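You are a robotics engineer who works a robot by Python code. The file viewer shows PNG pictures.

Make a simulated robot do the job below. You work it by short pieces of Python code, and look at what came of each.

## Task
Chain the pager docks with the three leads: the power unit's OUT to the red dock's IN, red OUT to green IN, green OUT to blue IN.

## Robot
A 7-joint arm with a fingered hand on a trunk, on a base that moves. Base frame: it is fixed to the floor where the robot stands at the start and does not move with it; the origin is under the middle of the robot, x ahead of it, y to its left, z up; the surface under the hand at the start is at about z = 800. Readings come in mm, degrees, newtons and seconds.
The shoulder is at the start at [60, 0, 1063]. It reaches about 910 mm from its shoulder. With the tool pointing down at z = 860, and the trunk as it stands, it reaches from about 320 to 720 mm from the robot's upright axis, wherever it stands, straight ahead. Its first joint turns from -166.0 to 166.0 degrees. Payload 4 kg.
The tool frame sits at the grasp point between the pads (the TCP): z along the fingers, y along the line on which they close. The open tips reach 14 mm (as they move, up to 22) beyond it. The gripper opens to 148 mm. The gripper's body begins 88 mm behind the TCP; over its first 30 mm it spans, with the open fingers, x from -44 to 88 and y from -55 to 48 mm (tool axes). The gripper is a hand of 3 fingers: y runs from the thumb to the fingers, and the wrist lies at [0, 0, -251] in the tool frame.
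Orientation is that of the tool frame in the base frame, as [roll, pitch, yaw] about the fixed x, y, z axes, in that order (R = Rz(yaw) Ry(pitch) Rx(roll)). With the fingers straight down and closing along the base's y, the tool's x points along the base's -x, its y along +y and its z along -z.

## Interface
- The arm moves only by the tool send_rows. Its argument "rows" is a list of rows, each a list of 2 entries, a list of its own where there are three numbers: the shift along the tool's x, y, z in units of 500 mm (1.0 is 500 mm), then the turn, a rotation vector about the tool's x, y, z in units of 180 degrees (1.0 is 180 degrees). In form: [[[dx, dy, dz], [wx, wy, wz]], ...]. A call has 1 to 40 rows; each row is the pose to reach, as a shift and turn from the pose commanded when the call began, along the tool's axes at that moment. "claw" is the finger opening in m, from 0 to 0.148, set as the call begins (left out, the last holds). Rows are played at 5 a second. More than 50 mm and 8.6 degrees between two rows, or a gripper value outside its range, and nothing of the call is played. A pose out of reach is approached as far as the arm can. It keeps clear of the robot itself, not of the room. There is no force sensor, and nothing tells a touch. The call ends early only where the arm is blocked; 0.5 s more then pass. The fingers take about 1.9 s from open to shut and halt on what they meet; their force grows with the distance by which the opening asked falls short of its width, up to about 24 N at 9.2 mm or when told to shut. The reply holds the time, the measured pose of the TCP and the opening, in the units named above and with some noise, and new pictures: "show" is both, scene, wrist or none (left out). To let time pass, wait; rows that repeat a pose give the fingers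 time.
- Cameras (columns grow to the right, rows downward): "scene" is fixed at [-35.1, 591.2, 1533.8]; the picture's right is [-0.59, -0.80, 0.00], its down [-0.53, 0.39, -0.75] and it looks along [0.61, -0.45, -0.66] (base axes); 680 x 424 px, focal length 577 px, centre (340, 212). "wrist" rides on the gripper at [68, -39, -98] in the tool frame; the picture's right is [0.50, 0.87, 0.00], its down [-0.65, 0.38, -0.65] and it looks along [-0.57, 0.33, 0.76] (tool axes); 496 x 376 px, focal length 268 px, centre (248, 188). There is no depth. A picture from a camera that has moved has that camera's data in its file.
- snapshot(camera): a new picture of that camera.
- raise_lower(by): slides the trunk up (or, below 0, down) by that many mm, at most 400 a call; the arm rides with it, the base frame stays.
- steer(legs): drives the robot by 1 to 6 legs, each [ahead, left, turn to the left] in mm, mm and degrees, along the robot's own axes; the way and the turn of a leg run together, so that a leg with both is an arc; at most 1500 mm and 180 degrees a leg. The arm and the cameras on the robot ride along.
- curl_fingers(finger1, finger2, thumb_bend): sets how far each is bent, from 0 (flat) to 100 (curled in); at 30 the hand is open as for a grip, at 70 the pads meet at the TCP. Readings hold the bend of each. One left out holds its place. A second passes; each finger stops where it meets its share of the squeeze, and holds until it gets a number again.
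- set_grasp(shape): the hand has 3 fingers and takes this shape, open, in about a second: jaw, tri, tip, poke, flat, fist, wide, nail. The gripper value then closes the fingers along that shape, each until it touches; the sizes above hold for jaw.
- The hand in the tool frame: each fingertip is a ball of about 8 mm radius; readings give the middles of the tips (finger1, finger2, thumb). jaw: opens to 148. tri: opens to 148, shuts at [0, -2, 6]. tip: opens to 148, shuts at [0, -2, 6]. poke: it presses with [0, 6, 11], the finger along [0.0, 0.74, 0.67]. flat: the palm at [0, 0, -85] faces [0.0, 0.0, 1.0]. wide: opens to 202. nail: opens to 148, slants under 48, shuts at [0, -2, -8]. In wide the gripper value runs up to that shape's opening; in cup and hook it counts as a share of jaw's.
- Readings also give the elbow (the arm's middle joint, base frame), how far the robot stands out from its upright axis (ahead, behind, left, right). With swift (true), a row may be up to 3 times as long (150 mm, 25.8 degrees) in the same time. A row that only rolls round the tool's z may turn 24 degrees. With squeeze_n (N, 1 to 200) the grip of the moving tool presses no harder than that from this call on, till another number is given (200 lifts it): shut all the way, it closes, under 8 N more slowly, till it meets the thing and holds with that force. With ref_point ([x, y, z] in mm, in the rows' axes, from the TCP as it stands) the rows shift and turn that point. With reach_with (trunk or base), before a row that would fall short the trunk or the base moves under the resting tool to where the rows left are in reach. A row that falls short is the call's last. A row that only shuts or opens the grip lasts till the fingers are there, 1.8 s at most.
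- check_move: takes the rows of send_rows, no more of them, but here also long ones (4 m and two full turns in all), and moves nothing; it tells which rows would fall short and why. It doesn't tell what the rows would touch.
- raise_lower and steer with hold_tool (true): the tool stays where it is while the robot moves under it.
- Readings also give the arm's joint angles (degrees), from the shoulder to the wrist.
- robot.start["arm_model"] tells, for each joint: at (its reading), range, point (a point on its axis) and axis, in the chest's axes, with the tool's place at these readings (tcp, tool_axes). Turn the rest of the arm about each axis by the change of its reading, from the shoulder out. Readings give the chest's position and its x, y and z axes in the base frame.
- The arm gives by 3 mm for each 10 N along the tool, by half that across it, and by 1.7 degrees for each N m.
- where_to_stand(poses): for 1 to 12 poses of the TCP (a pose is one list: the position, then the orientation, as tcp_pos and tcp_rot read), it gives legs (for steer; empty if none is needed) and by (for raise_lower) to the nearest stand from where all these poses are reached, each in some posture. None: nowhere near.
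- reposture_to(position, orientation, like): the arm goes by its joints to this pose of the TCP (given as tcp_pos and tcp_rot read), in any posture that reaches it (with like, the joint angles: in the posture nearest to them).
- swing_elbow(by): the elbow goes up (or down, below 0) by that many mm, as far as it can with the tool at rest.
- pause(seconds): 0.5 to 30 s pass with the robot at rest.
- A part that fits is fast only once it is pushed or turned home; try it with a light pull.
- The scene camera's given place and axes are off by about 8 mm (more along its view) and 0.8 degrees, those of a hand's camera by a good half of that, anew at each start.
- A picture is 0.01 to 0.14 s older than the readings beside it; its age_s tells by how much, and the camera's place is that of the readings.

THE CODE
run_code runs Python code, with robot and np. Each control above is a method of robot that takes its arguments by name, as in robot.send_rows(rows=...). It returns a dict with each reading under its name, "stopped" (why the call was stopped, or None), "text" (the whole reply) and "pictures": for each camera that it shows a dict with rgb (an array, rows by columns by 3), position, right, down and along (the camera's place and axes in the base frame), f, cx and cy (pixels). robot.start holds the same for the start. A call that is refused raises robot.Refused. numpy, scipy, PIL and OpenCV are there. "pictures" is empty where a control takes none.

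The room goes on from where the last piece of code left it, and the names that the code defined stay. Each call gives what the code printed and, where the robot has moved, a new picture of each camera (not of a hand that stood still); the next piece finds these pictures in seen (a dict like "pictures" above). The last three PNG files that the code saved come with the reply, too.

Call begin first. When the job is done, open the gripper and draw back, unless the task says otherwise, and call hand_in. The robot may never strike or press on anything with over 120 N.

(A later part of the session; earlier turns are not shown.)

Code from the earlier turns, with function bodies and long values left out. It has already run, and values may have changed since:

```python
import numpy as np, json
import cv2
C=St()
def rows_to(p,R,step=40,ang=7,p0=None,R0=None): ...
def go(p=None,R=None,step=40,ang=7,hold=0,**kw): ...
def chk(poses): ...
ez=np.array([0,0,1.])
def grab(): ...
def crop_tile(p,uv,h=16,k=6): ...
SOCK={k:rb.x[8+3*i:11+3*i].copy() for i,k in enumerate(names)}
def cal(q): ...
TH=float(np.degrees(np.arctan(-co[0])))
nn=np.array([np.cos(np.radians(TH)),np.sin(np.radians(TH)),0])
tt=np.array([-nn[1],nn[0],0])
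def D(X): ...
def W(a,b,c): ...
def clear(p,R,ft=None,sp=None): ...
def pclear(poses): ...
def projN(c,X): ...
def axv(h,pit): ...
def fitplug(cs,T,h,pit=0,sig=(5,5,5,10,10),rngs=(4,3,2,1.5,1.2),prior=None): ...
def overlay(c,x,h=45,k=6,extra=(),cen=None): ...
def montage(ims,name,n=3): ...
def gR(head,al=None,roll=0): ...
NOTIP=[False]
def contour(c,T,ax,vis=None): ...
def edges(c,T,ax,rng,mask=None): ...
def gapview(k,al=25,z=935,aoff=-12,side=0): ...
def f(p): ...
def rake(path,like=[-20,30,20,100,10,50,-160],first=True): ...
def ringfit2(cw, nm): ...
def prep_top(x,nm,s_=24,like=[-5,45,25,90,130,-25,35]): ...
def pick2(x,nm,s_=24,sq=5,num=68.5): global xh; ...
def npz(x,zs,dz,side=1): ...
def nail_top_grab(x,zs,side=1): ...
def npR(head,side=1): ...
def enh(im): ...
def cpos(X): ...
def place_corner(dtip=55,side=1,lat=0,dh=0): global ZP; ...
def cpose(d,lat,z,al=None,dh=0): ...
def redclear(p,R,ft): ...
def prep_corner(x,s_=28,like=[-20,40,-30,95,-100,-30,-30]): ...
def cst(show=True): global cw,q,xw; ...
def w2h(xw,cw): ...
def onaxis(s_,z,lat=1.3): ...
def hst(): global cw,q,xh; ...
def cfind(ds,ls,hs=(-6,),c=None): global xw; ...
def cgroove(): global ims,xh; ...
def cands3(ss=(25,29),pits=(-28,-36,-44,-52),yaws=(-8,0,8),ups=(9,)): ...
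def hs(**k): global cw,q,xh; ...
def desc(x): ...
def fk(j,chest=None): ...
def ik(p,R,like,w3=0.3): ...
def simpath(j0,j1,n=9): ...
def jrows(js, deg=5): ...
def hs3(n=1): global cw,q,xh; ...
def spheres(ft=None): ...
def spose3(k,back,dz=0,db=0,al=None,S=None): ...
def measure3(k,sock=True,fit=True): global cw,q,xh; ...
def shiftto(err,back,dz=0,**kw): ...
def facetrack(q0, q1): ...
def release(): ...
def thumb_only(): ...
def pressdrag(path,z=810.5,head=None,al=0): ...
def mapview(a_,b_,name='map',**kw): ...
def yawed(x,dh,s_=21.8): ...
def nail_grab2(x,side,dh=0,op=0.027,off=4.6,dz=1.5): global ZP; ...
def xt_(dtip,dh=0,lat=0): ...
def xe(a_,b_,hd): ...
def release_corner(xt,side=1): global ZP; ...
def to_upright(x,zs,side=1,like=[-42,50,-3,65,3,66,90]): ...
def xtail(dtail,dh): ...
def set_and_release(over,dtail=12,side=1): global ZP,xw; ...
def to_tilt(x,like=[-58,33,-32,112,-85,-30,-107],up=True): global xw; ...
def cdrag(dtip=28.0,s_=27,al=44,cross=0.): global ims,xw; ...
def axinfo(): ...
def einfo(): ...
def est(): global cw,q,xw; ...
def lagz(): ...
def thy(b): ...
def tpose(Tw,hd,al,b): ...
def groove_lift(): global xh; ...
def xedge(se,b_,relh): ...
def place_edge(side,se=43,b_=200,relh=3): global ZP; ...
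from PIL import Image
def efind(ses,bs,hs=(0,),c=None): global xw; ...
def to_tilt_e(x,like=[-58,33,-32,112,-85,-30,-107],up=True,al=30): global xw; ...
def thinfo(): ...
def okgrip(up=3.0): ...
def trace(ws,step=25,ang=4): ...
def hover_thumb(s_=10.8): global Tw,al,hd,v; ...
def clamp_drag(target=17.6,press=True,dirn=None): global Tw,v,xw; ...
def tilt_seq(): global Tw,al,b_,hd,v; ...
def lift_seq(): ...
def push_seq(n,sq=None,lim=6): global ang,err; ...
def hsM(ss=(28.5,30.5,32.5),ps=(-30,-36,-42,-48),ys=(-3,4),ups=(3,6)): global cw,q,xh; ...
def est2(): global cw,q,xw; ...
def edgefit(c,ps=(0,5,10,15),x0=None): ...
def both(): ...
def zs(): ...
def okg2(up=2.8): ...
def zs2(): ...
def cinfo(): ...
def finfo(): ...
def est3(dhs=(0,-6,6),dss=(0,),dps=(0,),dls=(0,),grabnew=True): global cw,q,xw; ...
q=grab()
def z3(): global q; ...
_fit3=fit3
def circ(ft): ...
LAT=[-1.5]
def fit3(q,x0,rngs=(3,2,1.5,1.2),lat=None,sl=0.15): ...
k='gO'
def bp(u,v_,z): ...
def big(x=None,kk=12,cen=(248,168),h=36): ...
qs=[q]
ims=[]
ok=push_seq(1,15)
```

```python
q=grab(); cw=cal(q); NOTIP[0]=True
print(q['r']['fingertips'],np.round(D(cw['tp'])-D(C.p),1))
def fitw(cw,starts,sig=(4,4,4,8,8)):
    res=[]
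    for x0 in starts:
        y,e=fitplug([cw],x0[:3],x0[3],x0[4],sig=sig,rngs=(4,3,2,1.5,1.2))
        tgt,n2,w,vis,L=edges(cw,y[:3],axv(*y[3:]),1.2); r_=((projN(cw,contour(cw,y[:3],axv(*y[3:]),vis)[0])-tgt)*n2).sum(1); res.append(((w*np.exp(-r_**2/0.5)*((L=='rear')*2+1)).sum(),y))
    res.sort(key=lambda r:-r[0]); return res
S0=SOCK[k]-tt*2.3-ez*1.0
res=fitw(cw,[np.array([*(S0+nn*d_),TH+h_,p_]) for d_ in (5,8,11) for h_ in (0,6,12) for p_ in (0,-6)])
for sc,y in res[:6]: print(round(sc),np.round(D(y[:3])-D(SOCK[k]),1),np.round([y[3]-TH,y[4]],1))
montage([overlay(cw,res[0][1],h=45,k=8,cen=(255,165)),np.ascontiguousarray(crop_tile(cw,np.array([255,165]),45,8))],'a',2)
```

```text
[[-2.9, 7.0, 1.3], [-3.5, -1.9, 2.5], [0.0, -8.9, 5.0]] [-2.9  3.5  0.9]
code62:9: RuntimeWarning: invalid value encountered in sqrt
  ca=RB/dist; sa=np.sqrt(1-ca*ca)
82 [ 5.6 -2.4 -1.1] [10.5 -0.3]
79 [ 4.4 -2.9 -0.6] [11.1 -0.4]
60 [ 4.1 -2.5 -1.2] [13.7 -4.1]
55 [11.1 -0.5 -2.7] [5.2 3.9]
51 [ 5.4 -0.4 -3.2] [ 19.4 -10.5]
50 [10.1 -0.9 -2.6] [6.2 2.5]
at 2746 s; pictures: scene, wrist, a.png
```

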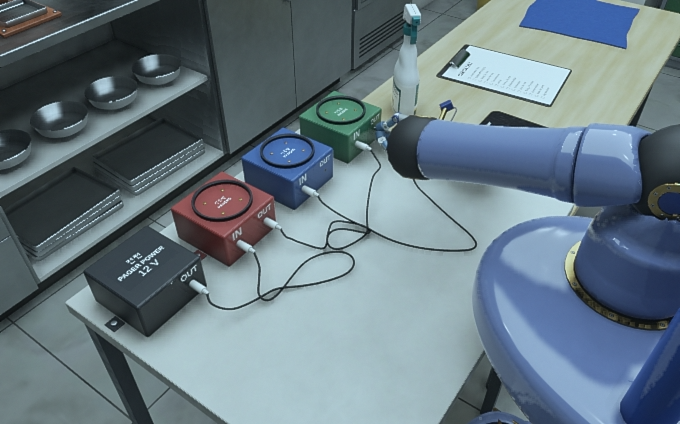

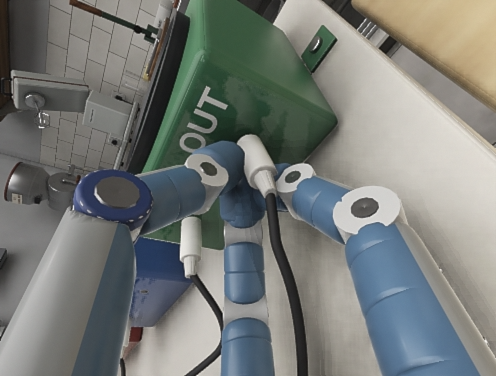

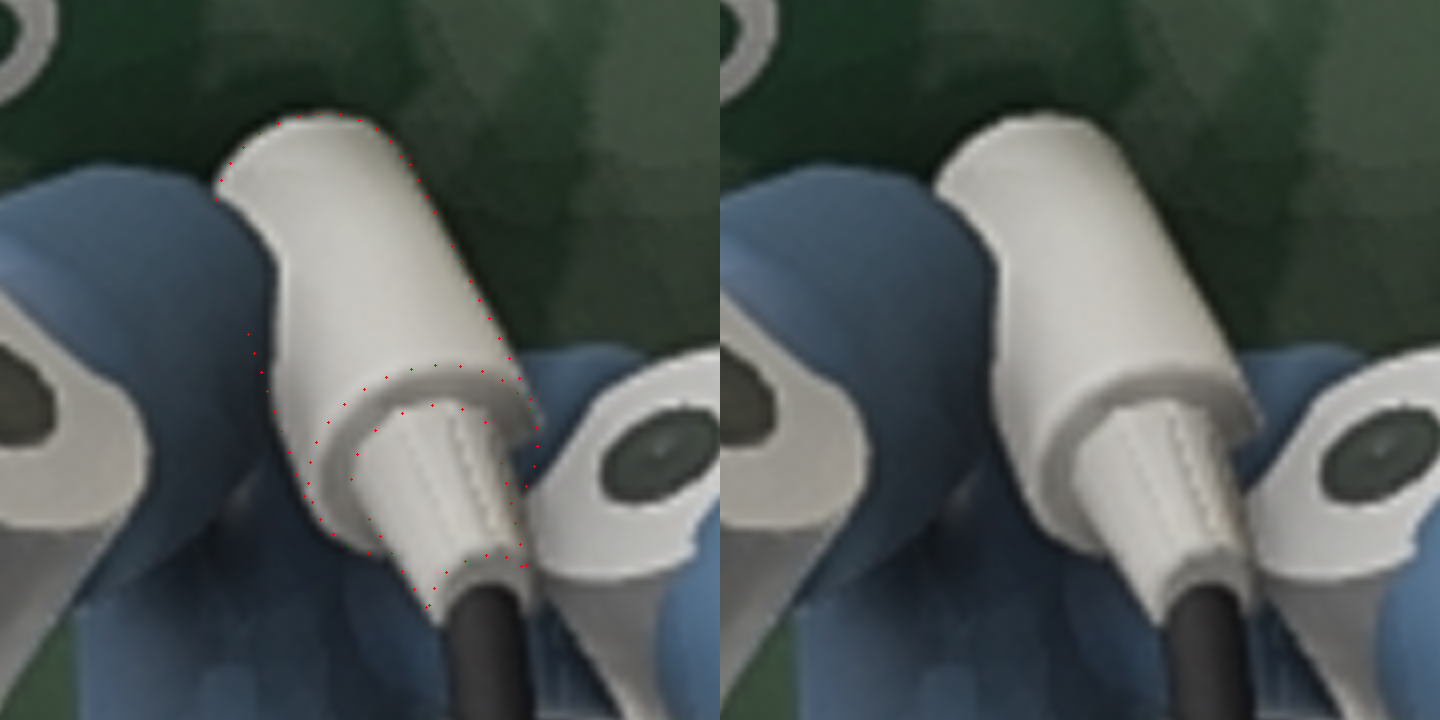

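```python
xs=res[0][1].copy()
def west(prior_tip=True,cen=None,dh=(0,-4,4),dp=(0,-4)):
    global xs,q,cw
    q=grab(); cw=cal(q); st=[]
    for h_ in dh:
        for p_ in dp:
            x0=xs.copy(); x0[3]+=h_; x0[4]+=p_; st.append(x0)
    r_=fitw(cw,st,sig=(1,1,1,6,6)); xs=r_[0][1]
    Tl=cw['tR'].T@(xs[:3]-cw['tp']); al_=cw['tR'].T@axv(*xs[3:]); P=Tl-al_*(Tl[2]-5)/al_[2]
    print('sc %.0f tip'%r_[0][0],np.round(D(xs[:3])-D(SOCK[k]),1),'yaw %.1f pitch %.1f'%(xs[3]-TH,xs[4]),'| in hand x,y',np.round(P[:2],1),'s %.1f'%((Tl[2]-5)/al_[2]),'lag',np.round(D(cw['tp'])-D(C.p),1),q['r']['fingertips'])
    ims.append(overlay(cw,xs,h=60,k=4,cen=(262,165) if cen is None else cen)); return P
ims=[]
go(C.p+tt*3.5,step=1,hold=2,verbose=False); west()
go(C.p+tt*3.5-nn*0.7,step=1,hold=2,verbose=False); west()
montage(ims,'a',2)
```

```text
sc 88 tip [ 5.7 -2.9 -1.4] yaw 7.5 pitch -1.2 | in hand x,y [11.9 -2.9] s 18.9 lag [ 0.5  2.8 -0.3] [[-0.7, 6.4, 4.0], [-3.7, -2.1, 2.7], [0.4, -10.0, 4.9]]
sc 89 tip [ 4.  -3.3 -0.7] yaw 5.9 pitch -1.5 | in hand x,y [14.2 -4.2] s 19.0 lag [-1.   1.7 -0.8] [[0.0, 6.7, 5.2], [-5.6, -1.2, 3.4], [0.4, -11.0, 6.6]]
at 2750 s; pictures: scene, wrist, a.png
```

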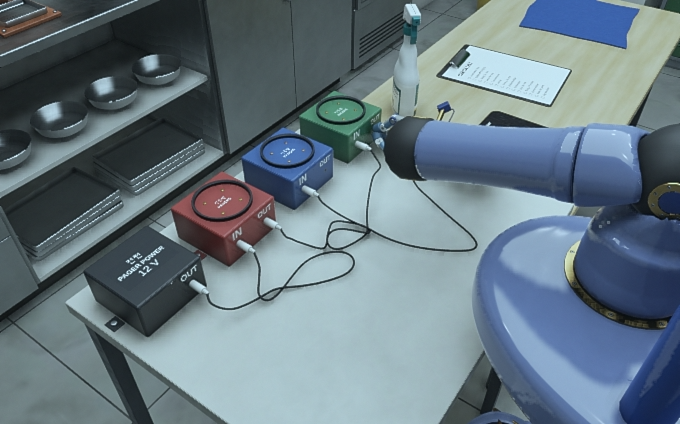

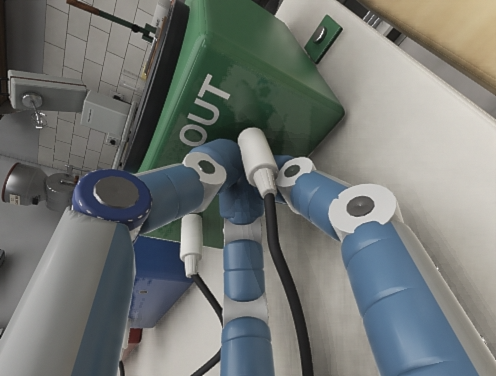

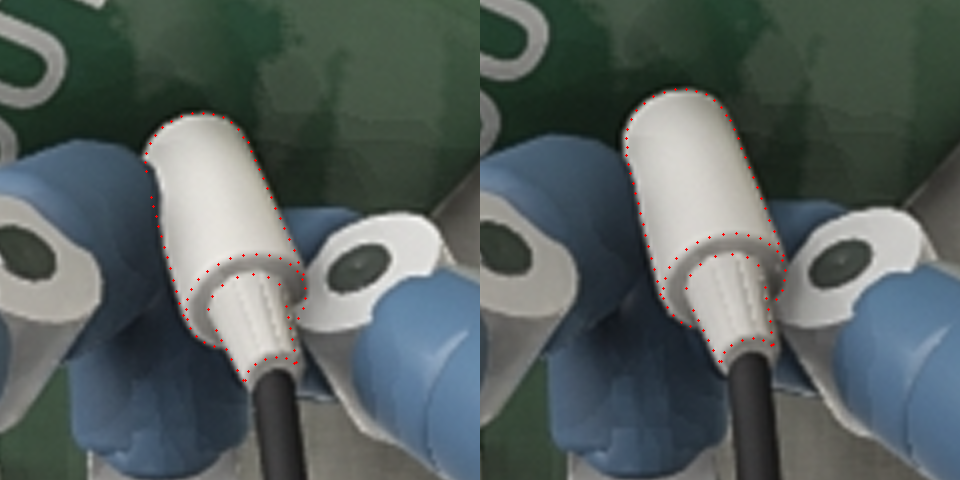

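```python
ims=[]
go(C.p+tt*3.0,step=1,hold=2,verbose=False); west()
go(C.p+tt*2.5,step=1,hold=2,verbose=False); west()
montage(ims,'a',2); print(pclear([(C.p,C.R)]),np.round(D(C.p)-D(SOCK[k]),1))
```

```text
sc 94 tip [ 3.2 -4.1  0.2] yaw 4.0 pitch -0.6 | in hand x,y [16.4 -4.1] s 18.2 lag [-1.1  0.7 -0.1] [[-1.1, 5.9, 4.1], [-3.8, -1.4, 3.0], [-0.2, -10.0, 6.2]]
sc 94 tip [ 2.7 -3.1 -0.3] yaw 5.2 pitch -1.9 | in hand x,y [19.5 -5.3] s 16.4 lag [-0.1  2.1 -1.4] [[-1.1, 5.9, 4.1], [-3.8, -1.4, 3.0], [-0.2, -10.0, 6.2]]
((np.float64(3.1), 'f270-box3'), (np.float64(3.7), 'palm')) [-20.1  12.6  -2.7]
at 2753 s; pictures: scene, wrist, a.png
```

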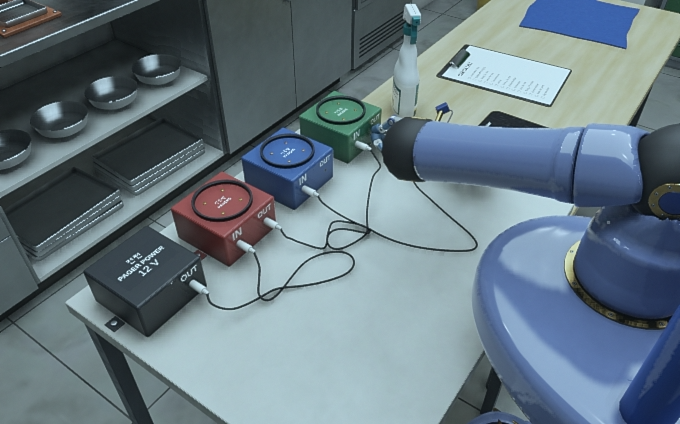

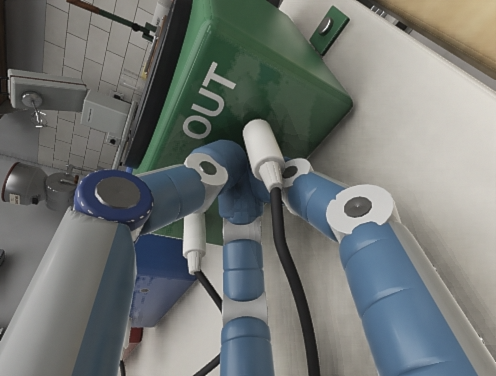

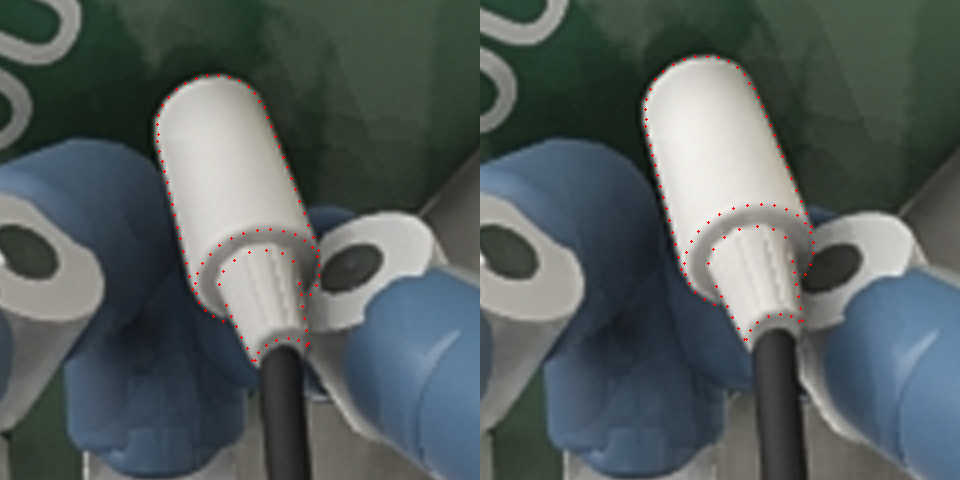

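```python
ims=[]
go(C.p-nn*8+tt*2.5,step=1.5,hold=1,verbose=False,squeeze_n=5); west(cen=(268,150))
go(claw=0.012,hold=4,verbose=False); west(cen=(268,150))
montage(ims,'a',2); print(pclear([(C.p,C.R)]),np.round(D(C.p)-D(SOCK[k]),1))
```

```text
sc 92 tip [ 3.2 -3.7 -0.1] yaw 5.2 pitch -1.7 | in hand x,y [21.8 -4.1] s 24.3 lag [0.6 0.7 0.2] [[0.7, 6.7, 5.8], [-5.1, -2.5, 4.2], [0.6, -10.9, 5.9]]
sc 98 tip [ 3.  -3.8  0.2] yaw 5.4 pitch -1.8 | in hand x,y [22.3 -4.5] s 24.1 lag [ 0.6  0.9 -0. ] [[12.1, 6.8, 6.5], [-12.4, 6.5, 6.4], [-0.3, -13.5, 6.3]]
((np.float64(10.4), 'f270-box3'), (np.float64(3.7), 'palm')) [-28.1  15.1  -2.7]
at 2757 s; pictures: scene, wrist, a.png
```

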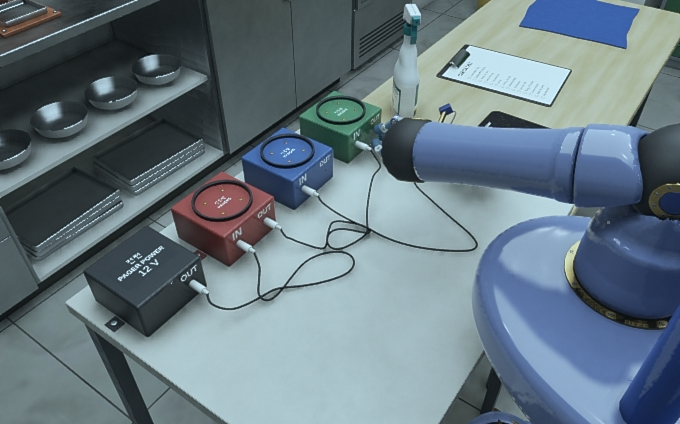

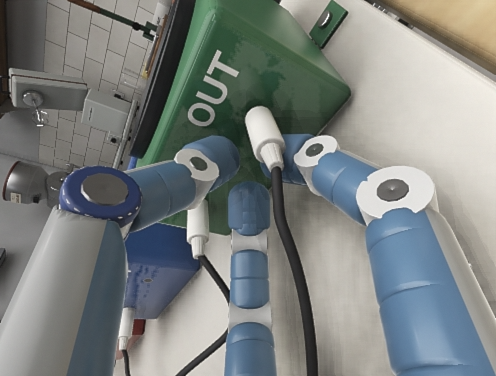

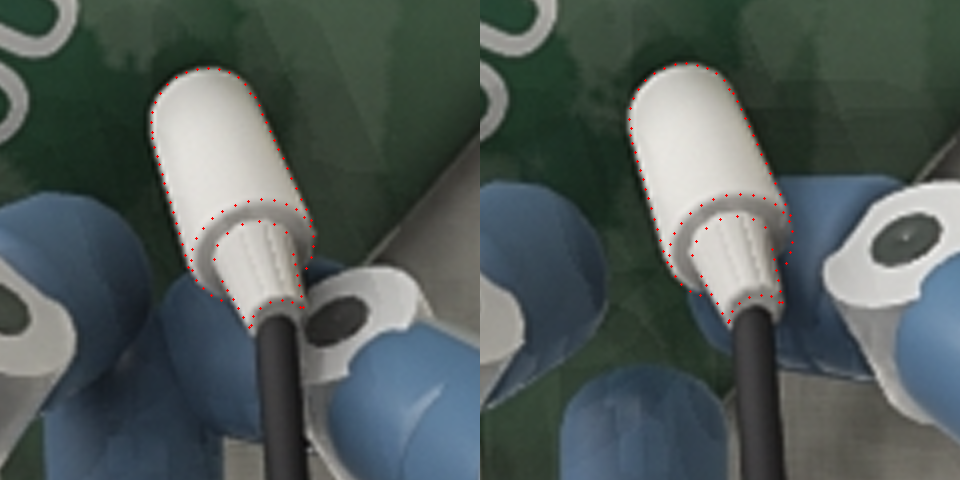

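```python
ims=[]
go(claw=0.04,hold=4,verbose=False); P=west(cen=(268,150)); print(pclear([(C.p,C.R)]))
go(C.p-tt*10+ez*1.5-nn*2,step=2.5,hold=1,verbose=False); P=west(cen=(260,160))
montage(ims,'a',2); print(pclear([(C.p,C.R)]),np.round(D(C.p)-D(SOCK[k]),1))
```

```text
sc 93 tip [ 3.  -3.7 -0.1] yaw 5.5 pitch -2.4 | in hand x,y [22.  -4.4] s 24.1 lag [0.6 0.6 0.1] [[25.7, 13.9, 6.0], [-23.8, 14.0, 5.6], [0.3, -28.0, 5.6]]
((np.float64(8.7), 'f270-box3'), (np.float64(3.0), 'f30'))
sc 94 tip [ 2.1 -3.2 -0.6] yaw 5.4 pitch -2.3 | in hand x,y [13.4 -2.9] s 26.8 lag [-0.4  2.5 -0.3] [[25.7, 13.9, 6.0], [-23.8, 14.0, 5.6], [0.3, -28.0, 5.6]]
((np.float64(10.7), 'f270-box3'), (np.float64(4.5), 'f30')) [-30.1   5.1  -1.2]
at 2761 s; pictures: scene, wrist, a.png
```

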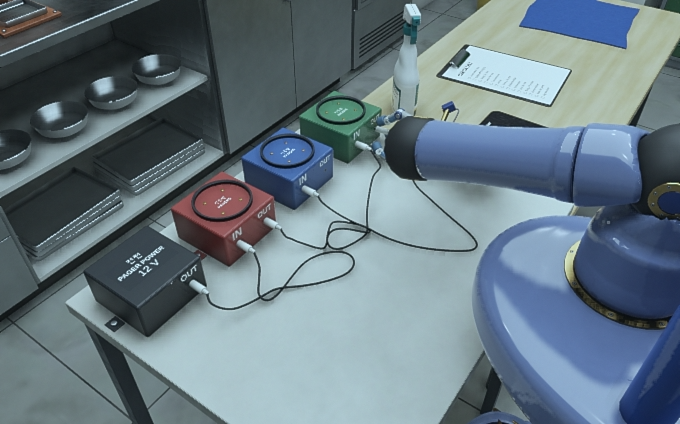

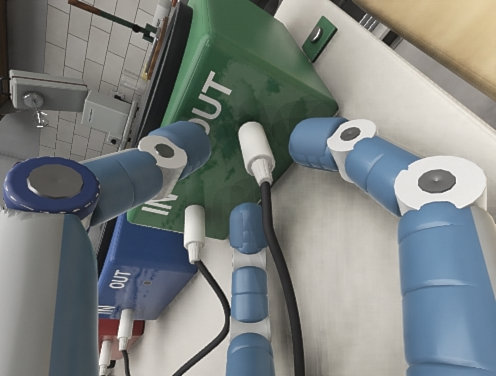

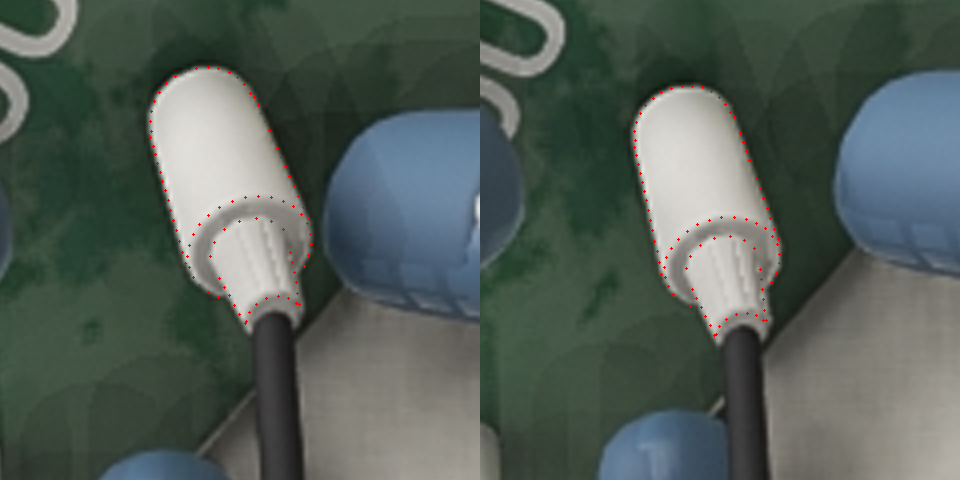

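```python
ims=[]
go(C.p-tt*10+ez*1.8,step=2.5,hold=2,verbose=False); P=west(cen=(252,165))
def tipfix(Trel=(5.5,-2.5,-1.0)):
    T0=SOCK[k]+nn*Trel[0]+tt*Trel[1]+ez*Trel[2]
    d=xs[:3]-cw['position']; d/=np.linalg.norm(d); T1=cw['position']+d*((T0-cw['position'])@nn)/(d@nn)
    y,e=fitplug([cw],T1,xs[3],xs[4],sig=(.1,.1,.1,8,8),rngs=(3,2,1.5,1.2))
    Tl=cw['tR'].T@(y[:3]-cw['tp']); al_=cw['tR'].T@axv(*y[3:]); P=Tl-al_*(Tl[2]-5)/al_[2]
    print('   fixed depth: tip',np.round(D(y[:3])-D(SOCK[k]),1),'yaw %.1f pitch %.1f'%(y[3]-TH,y[4]),'x,y',np.round(P[:2],1),'s %.1f'%((Tl[2]-5)/al_[2])); ims.append(overlay(cw,y,h=60,k=4,cen=(252,165))); return P,y
P,y=tipfix()
montage(ims,'a',2); print(pclear([(C.p,C.R)]),np.round(D(C.p)-D(SOCK[k]),1))
```

```text
sc 94 tip [ 1.9 -4.3  0.3] yaw 5.0 pitch -1.8 | in hand x,y [ 2.7 -2.3] s 27.1 lag [-0.5  0.8 -0.9] [[25.7, 13.9, 6.0], [-23.8, 14.0, 5.6], [0.3, -28.0, 5.6]]
   fixed depth: tip [ 5.5 -2.  -1.4] yaw 4.3 pitch -1.4 x,y [ 0.4 -0.5] s 31.1
((np.float64(10.7), 'f270-box3'), (np.float64(6.3), 'f30')) [-30.1  -4.9   0.6]
at 2763 s; pictures: scene, wrist, a.png
```

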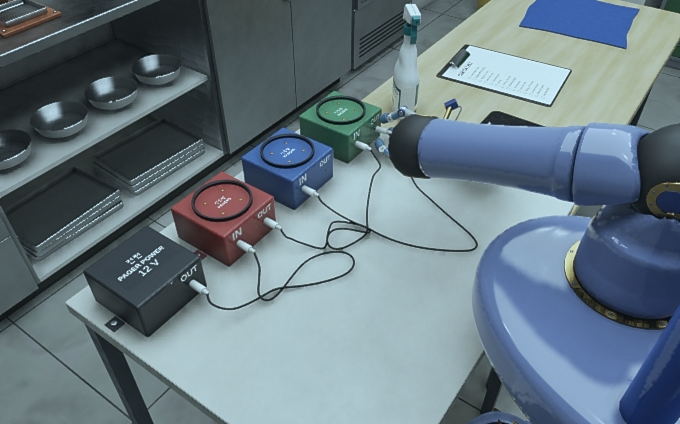

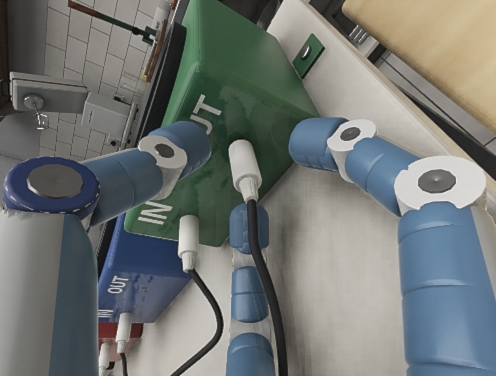

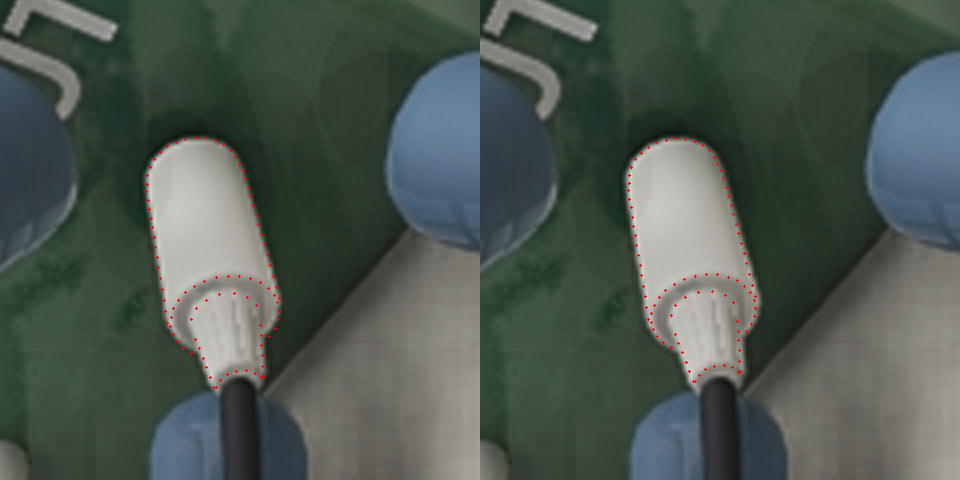

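```python
ims=[]
go(C.p+nn*1.0+ez*0.4,claw=0.018,step=1,hold=4,verbose=False,squeeze_n=5); P=west(cen=(252,165)); 
go(claw=0,squeeze_n=5,hold=6,verbose=False); P=west(cen=(252,165)); print(circ(q['r']['fingertips']))
montage(ims,'a',2)
```

```text
sc 87 tip [ 1.8 -4.2  0.6] yaw 4.9 pitch -2.0 | in hand x,y [ 2.7 -2.3] s 25.9 lag [-0.4  1.  -0.9] [[13.7, 8.3, 6.3], [-13.5, 7.9, 5.1], [0.2, -16.9, 5.5]]
sc 64 tip [ 2.1 -4.1  0.6] yaw 4.1 pitch -0.7 | in hand x,y [ 2.4 -1.5] s 26.5 lag [-0.5  1.2 -0.7] [[9.9, 5.4, 5.8], [-10.7, 6.6, 6.7], [-0.5, -11.9, 5.9]]
(array([-0.75,  0.03]), np.float64(11.927708307920902))
at 2767 s; pictures: scene, wrist, a.png
```

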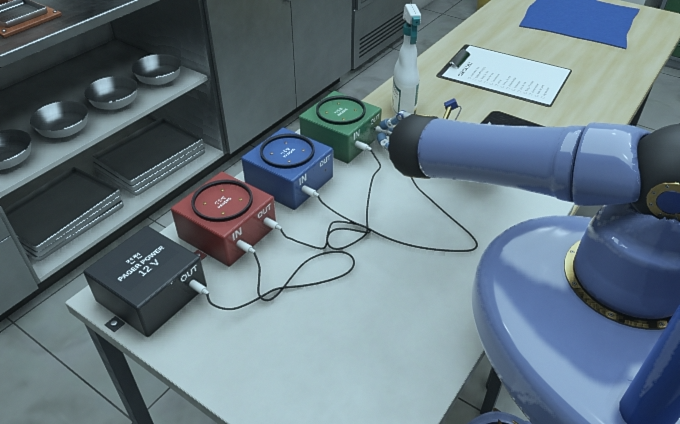

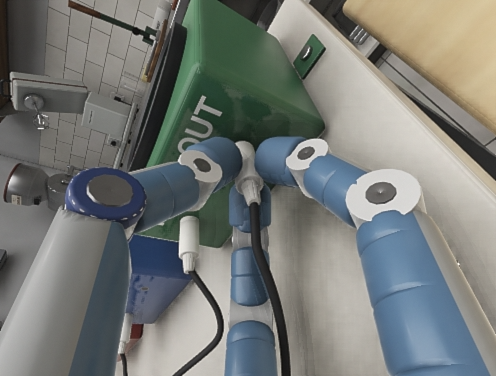

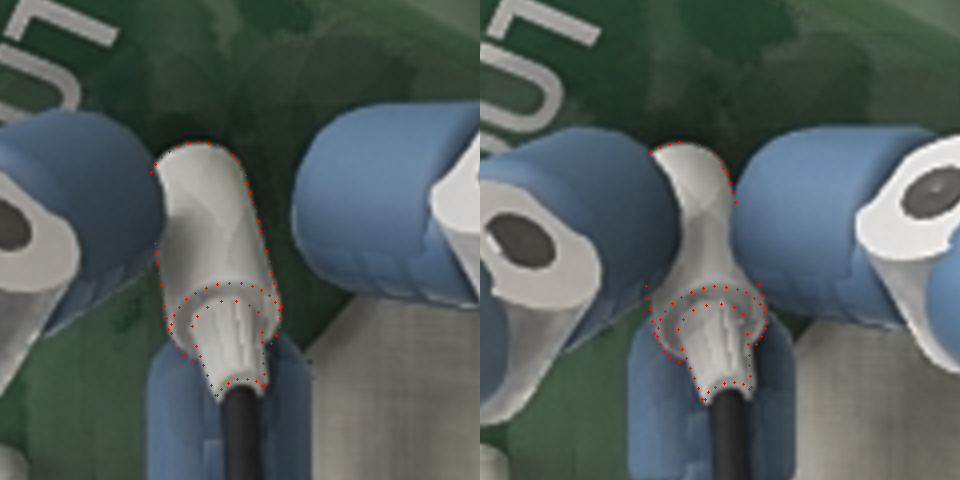

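```python
fit3=_fit3
ims=[]; xh=w2h(xs,cw); err,ang=measure3(k,sock=False); qs=[q]
go(C.p+tt*np.clip(np.radians(ang[0])*30*.6,-1.5,1.5)+ez*np.clip(np.radians(ang[1])*30*.5,-1,1),step=.7,hold=2,verbose=False); err,ang=measure3(k,sock=False); qs.append(q)
ok=push_seq(2,13); print(circ(q['r']['fingertips']))
montage(ims[1:],'a',4)
```

```text
tip-sock [ 5.   -0.6  -0.45] ang [ 2.88 -0.42] | s,lat,up [30.6 -0.2  7.5] [  1.03 -42.79] 66 | Sfix [ 0.94 -2.9   0.15] 0 lag [-0.5  1.2 -0.7] [[9.9, 5.4, 5.8], [-10.7, 6.6, 6.7], [-0.5, -11.9, 5.9]]
tip-sock [ 5.15 -0.53 -1.27] ang [ 1.29 -1.51] | s,lat,up [30.6 -0.2  7.3] [ -1.1  -43.86] 62 | Sfix [ 0.94 -2.9   0.15] 0 lag [-0.9  1.2 -0.9] [[9.9, 5.4, 5.8], [-10.7, 6.6, 6.7], [-0.5, -11.9, 5.9]]
tip-sock [ 4.62 -0.81 -1.15] ang [ 1.11 -1.46] | s,lat,up [30.1 -0.4  7.4] [ -1.36 -43.82] 62 | Sfix [ 0.94 -2.9   0.15] 0 lag [-0.5  1.3 -1. ] [[8.8, 6.1, 6.5], [-9.3, 6.5, 5.8], [0.0, -11.7, 4.9]]
tip-sock [ 6.27 -0.98 -1.43] ang [-0.29 -0.42] | s,lat,up [29.9 -0.3  7. ] [ -3.05 -42.91] 58 | Sfix [ 0.94 -2.9   0.15] 0 lag [-1.4  1.3 -0.6] [[8.8, 6.1, 6.5], [-9.3, 6.5, 5.8], [-0.2, -10.9, 5.0]]
   face [ 0.1   0.6  -0.05] plug -0.14
tip-sock [ 7.58 -0.81 -1.33] ang [-0.3  0.1] | s,lat,up [29.3 -0.3  6.9] [ -2.97 -42.31] 61 | Sfix [ 0.94 -2.9   0.15] 0 lag [-2.6  1.8 -0.4] [[8.8, 6.1, 6.5], [-9.3, 6.5, 5.8], [-0.2, -10.9, 5.0]]
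   face [ 0.84 -0.   -0.17] plug 0.22
(array([-0.39,  0.08]), np.float64(10.983176530042382))
at 2774 s; pictures: scene, wrist, a.png
```

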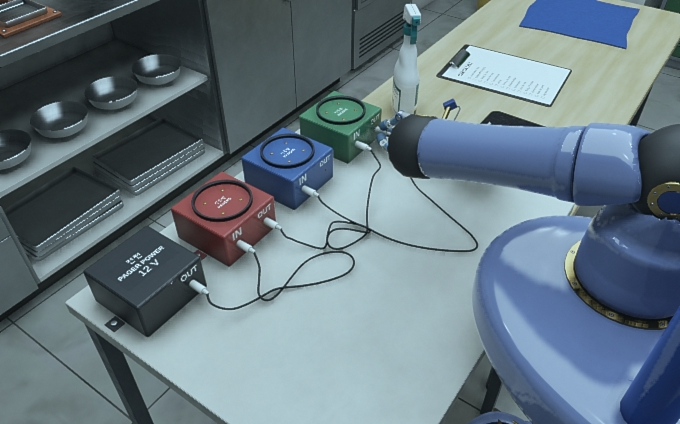

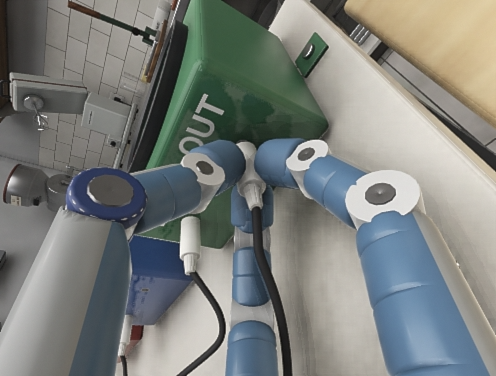

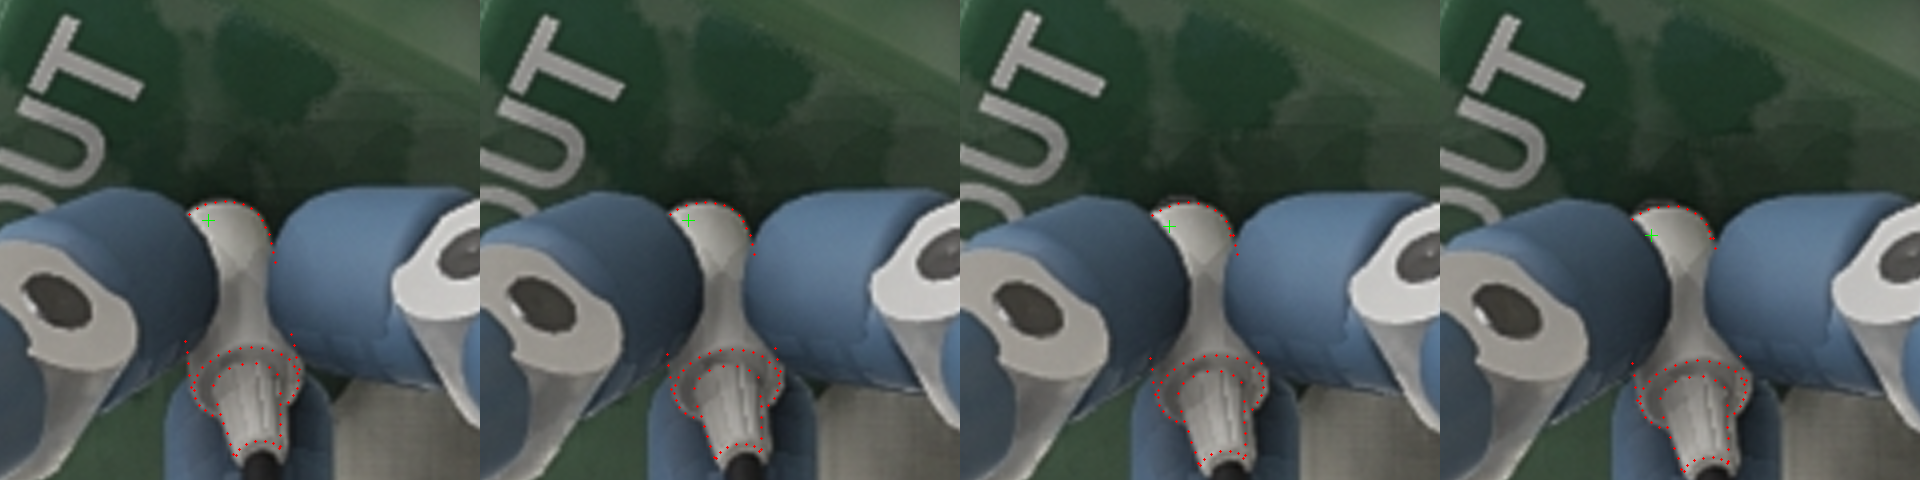

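```python
ims=[]
ok=push_seq(3,20); print(circ(q['r']['fingertips']))
montage(ims,'a',4)
```

```text
tip-sock [ 7.   -1.25 -1.41] ang [-0.83  0.54] | s,lat,up [28.7 -0.5  6.6] [ -3.73 -41.86] 64 | Sfix [ 0.94 -2.9   0.15] 0 lag [-2.2  1.9 -0.3] [[9.0, 5.9, 4.9], [-8.6, 6.8, 6.0], [-0.5, -9.5, 3.3]]
tip-sock [ 9.09 -0.39 -1.73] ang [0.14 0.26] | s,lat,up [28.8 -0.2  6.3] [ -2.37 -42.12] 65 | Sfix [ 0.94 -2.9   0.15] 0 lag [-3.6  0.5  0.1] [[8.7, 7.1, 4.7], [-9.6, 8.3, 6.0], [-0.5, -9.5, 3.3]]
   face [ 0.82 -0.47  0.06] plug 0.87
tip-sock [10.98 -0.26 -1.51] ang [-0.06  0.56] | s,lat,up [28.7 -0.2  6.3] [ -2.64 -41.8 ] 63 | Sfix [ 0.94 -2.9   0.15] 0 lag [-5.4  0.2  0. ] [[8.7, 7.1, 4.7], [-9.6, 8.3, 6.0], [-0.5, -9.5, 3.3]]
   face [ 0.14 -0.06  0.02] plug 0.07
tip-sock [12.37 -0.67 -0.61] ang [-0.95  1.28] | s,lat,up [28.2 -0.4  6.7] [ -3.74 -41.12] 57 | Sfix [ 0.94 -2.9   0.15] 0 lag [-3.9  1.  -0.7] [[9.4, 6.1, 5.0], [-9.6, 8.3, 6.0], [-0.5, -9.5, 3.3]]
   face [ 3.13  0.1  -0.07] plug 2.62
(array([-0.75,  1.6 ]), np.float64(11.101848736551581))
at 2782 s; pictures: scene, wrist, a.png
```

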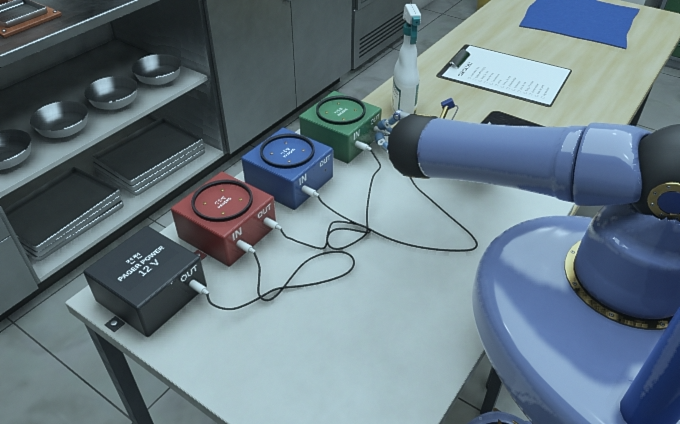

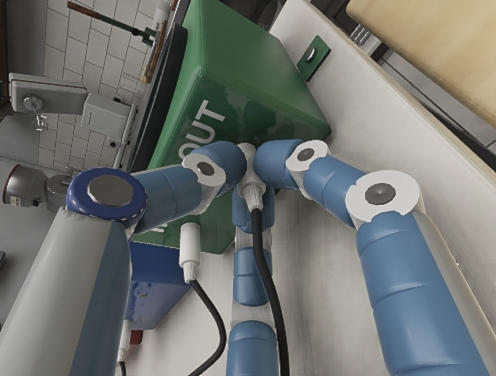

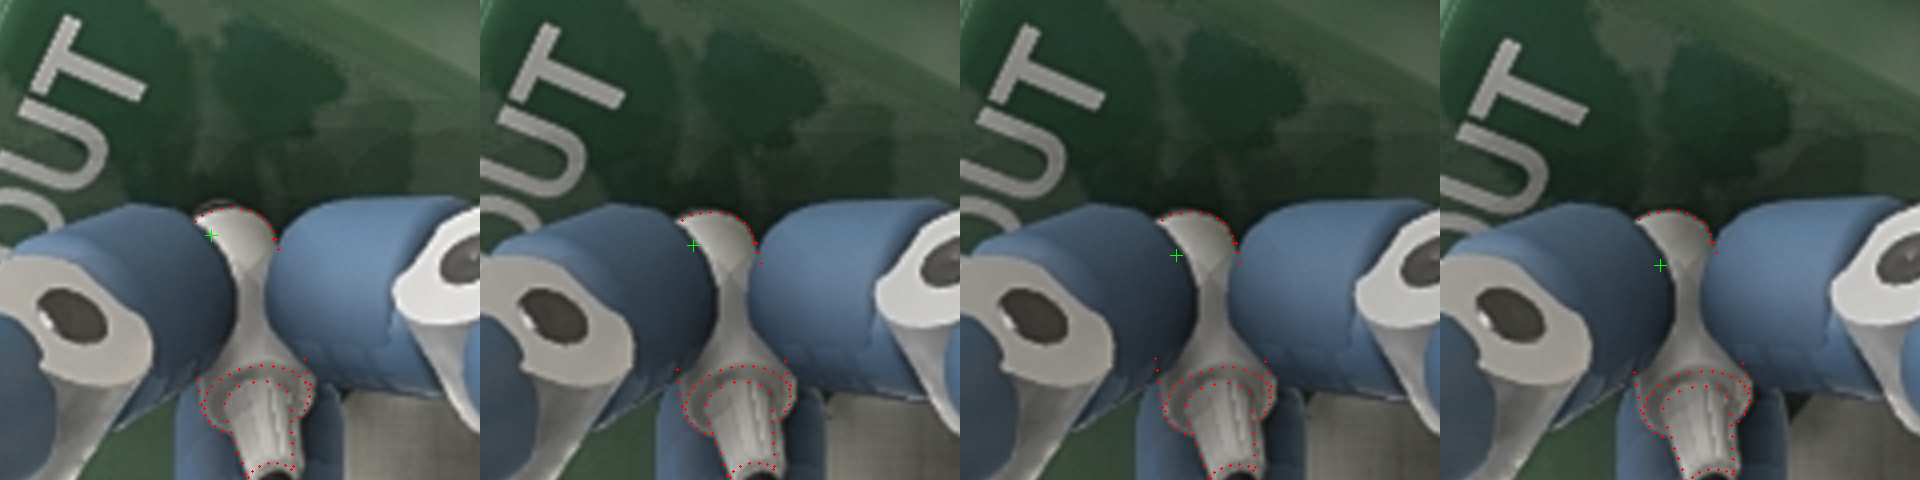

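```python
ims=[]
ok=push_seq(2); print(circ(q['r']['fingertips']))
montage(ims,'a',2)
```

```text
tip-sock [14.21 -0.92 -0.47] ang [-1.48  1.02] | s,lat,up [28.  -0.4  6.7] [ -4.47 -41.28] 59 | Sfix [ 0.94 -2.9   0.15] 0 lag [-4.9  1.1 -0.6] [[9.4, 6.1, 5.0], [-9.6, 8.3, 6.0], [-0.5, -9.5, 3.3]]
   face [1.09 0.27 0.2 ] plug 0.92
tip-sock [16.1  -0.74 -0.65] ang [-1.06 -0.06] | s,lat,up [27.8 -0.2  6.8] [ -4.14 -42.26] 64 | Sfix [ 0.94 -2.9   0.15] 0 lag [-6.7  1.  -0.7] [[8.8, 6.2, 4.4], [-9.6, 8.3, 6.0], [-0.5, -9.5, 3.3]]
   face [ 0.17 -0.21  0.1 ] plug -0.07
(array([-1.06,  1.44]), np.float64(10.952634696156851))
at 2785 s; pictures: scene, wrist, a.png
```

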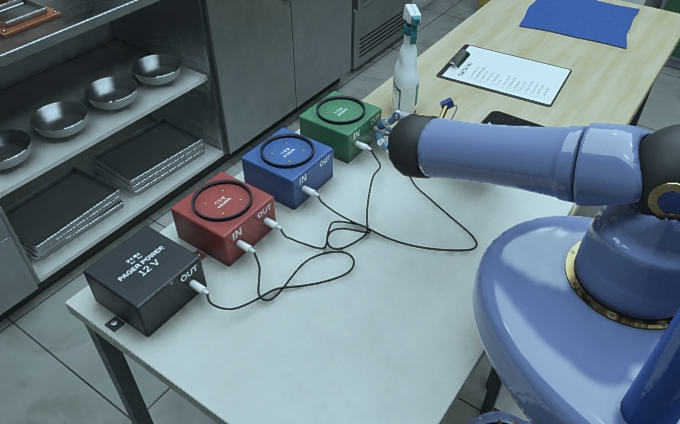

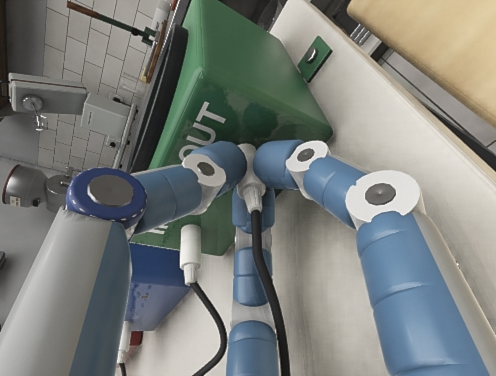

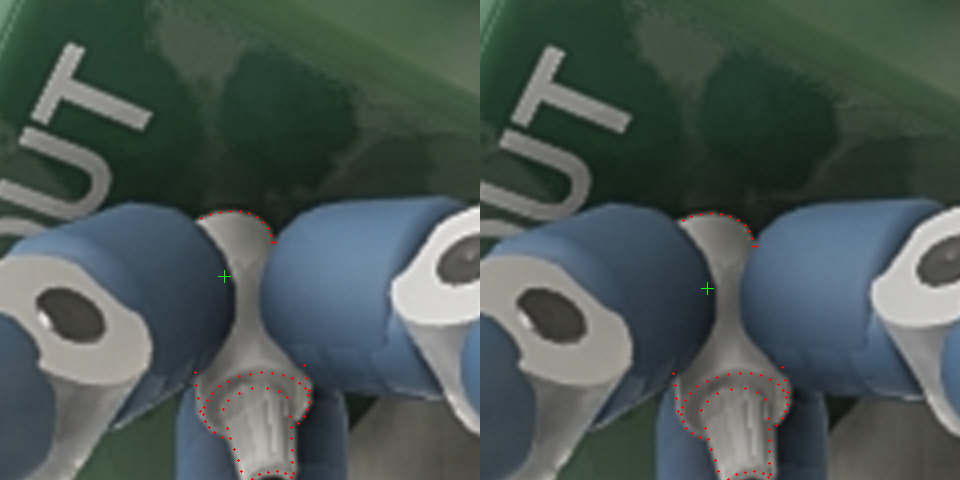

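```python
qr=release(); NOTIP[0]=False
print(C.last['joint angles'],C.last['elbow'],np.round(D(C.p)))
Image.fromarray(cv2.resize(qr['rgb'][80:280,150:350],(600,600),interpolation=cv2.INTER_CUBIC)).save('a.png')
```

```text
t 2786.1 tcp [747.4, -96.4, 839.7] [-99.7, -0.1, -69.4] err [-1.6  -0.53 -0.74] [-0.16  0.15 -0.04] gap 9.7 bend [69.0, 68.0, 67.0]
[-23.1, 100.3, -62.2, 111.5, 1.8, -109.7, -116.7] [459.6, 98.7, 1072.4] [ -73. -330.  902.]
at 2794 s; pictures: scene, wrist, a.png
```

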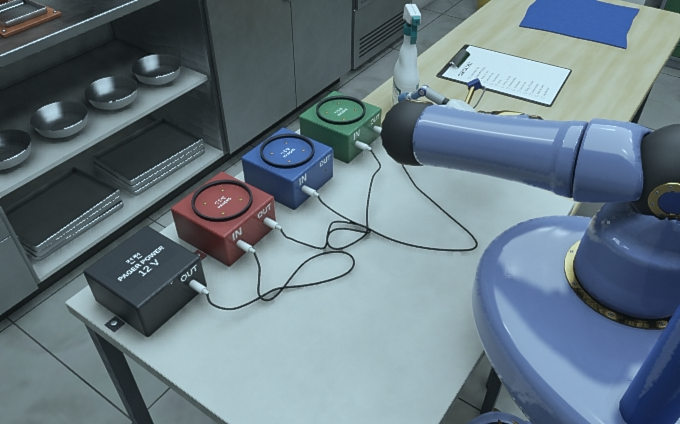

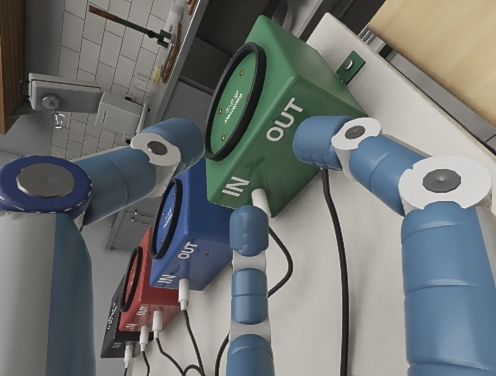

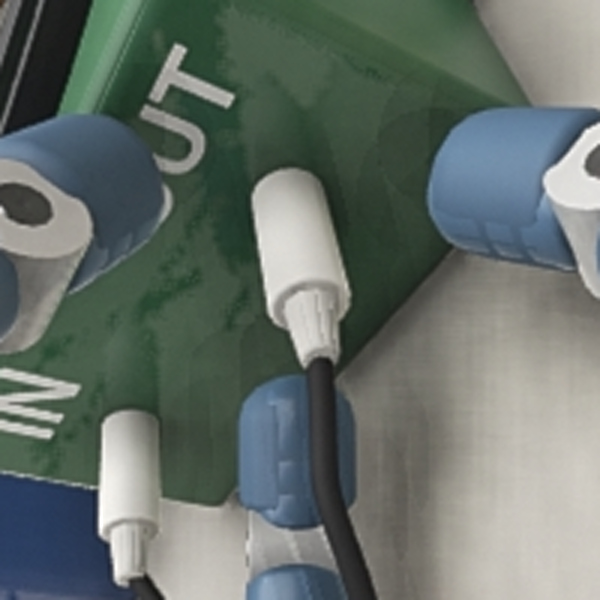

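```python
w1=(W(-80,-310,975),gR(TH,60)); w2=(W(-50,-290,975),gR(TH,35)); w3=gapview(k,side=-28,z=945)
trace([w1,w2,w3],step=60,ang=12); chk([w1,w2,w3])
ftw=[[54,31,6],[-54,31,6],[0,-63,6]]; sp=spheres(ftw); p0,R0=C.p,C.R
for w in (w1,w2,w3):
    cs=[clear(p,R,sp=sp) for p,R in rows_to(*w,10,3,p0,R0)]; print(np.round(D(w[0])),min(c[0] for c in cs),min(c[1] for c in cs)); p0,R0=w
```

```text
[ -23.   82.  -62.  120.  -23. -102. -126.] 0.0 | [ -24.   62.  -62.  123.  -45.  -84. -130.] 0.0 | 
[ -26.   57.  -62.  120.  -56.  -72. -125.] 0.0 | [ -29.   53.  -62.  115.  -67.  -62. -115.] 0.0 | [ -30.   52.  -62.  109.  -81.  -56. -102.] 0.0 | 
[-29.  61. -62.  92. -93. -58. -81.] 0.0 | 
every row is in reach
fingertips at the last pose, as now bent (base frame): [[745.0, -81.0, 933.0], [728.0, -32.0, 933.0], [775.0, -44.0, 952.0]]
[ -80. -310.  975.] (np.float64(63.6), 'f30-bottle') (np.float64(70.9), 'f30')
[ -50. -290.  975.] (np.float64(65.1), 'cam-bottle') (np.float64(136.7), 'f150')
[  -8. -288.  945.] (np.float64(44.6), 'cam-bottle') (np.float64(117.5), 'f150')
at 2794 s; pictures: scene, wrist
```

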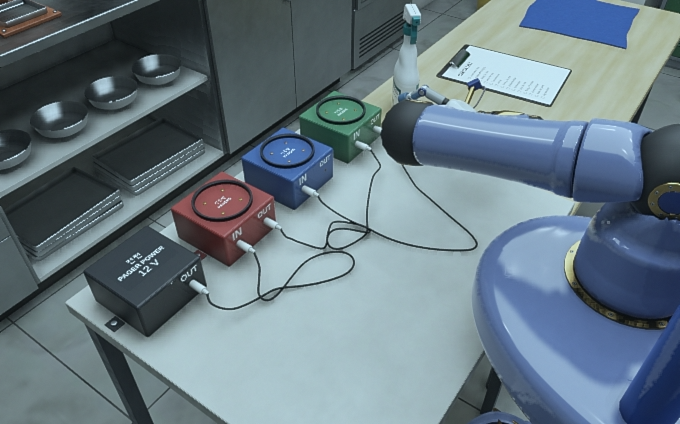

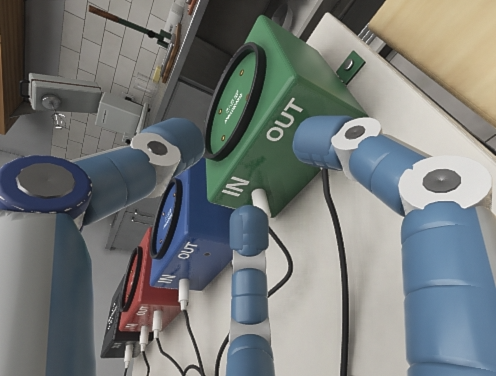

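```python
go(*w1,step=15,ang=4,verbose=False); go(*w2,step=15,ang=4,verbose=False,claw=0.11); r=go(*w3,step=12,ang=3,hold=2); print(r['joint angles'])
def gapims(keys):
    qq=[grab() for i in range(3)]; q_=dict(qq[-1]); q_['rgb']=np.mean([x['rgb'].astype(float) for x in qq],0).round().astype(np.uint8); c=cal(q_); out=[]
    for kk in keys:
        cen=np.round(projN(c,SOCK[kk]-nn*10)); out.append(np.ascontiguousarray(crop_tile(c,cen,32,10)))
    return out
montage(gapims(['gO','gI']),'a',2)
```

```text
t 2799.5 tcp [747.3, -52.2, 943.5] [-154.9, -0.1, -71.2] err [ 0.85  1.11 -1.5 ] [-0.06 -0.13  0.22] gap 108.8 bend [40.0, 40.0, 41.0]
[-34.8, 94.7, -98.1, 92.2, -61.3, -91.4, -73.5]
at 2800 s; pictures: scene, wrist, a.png
```

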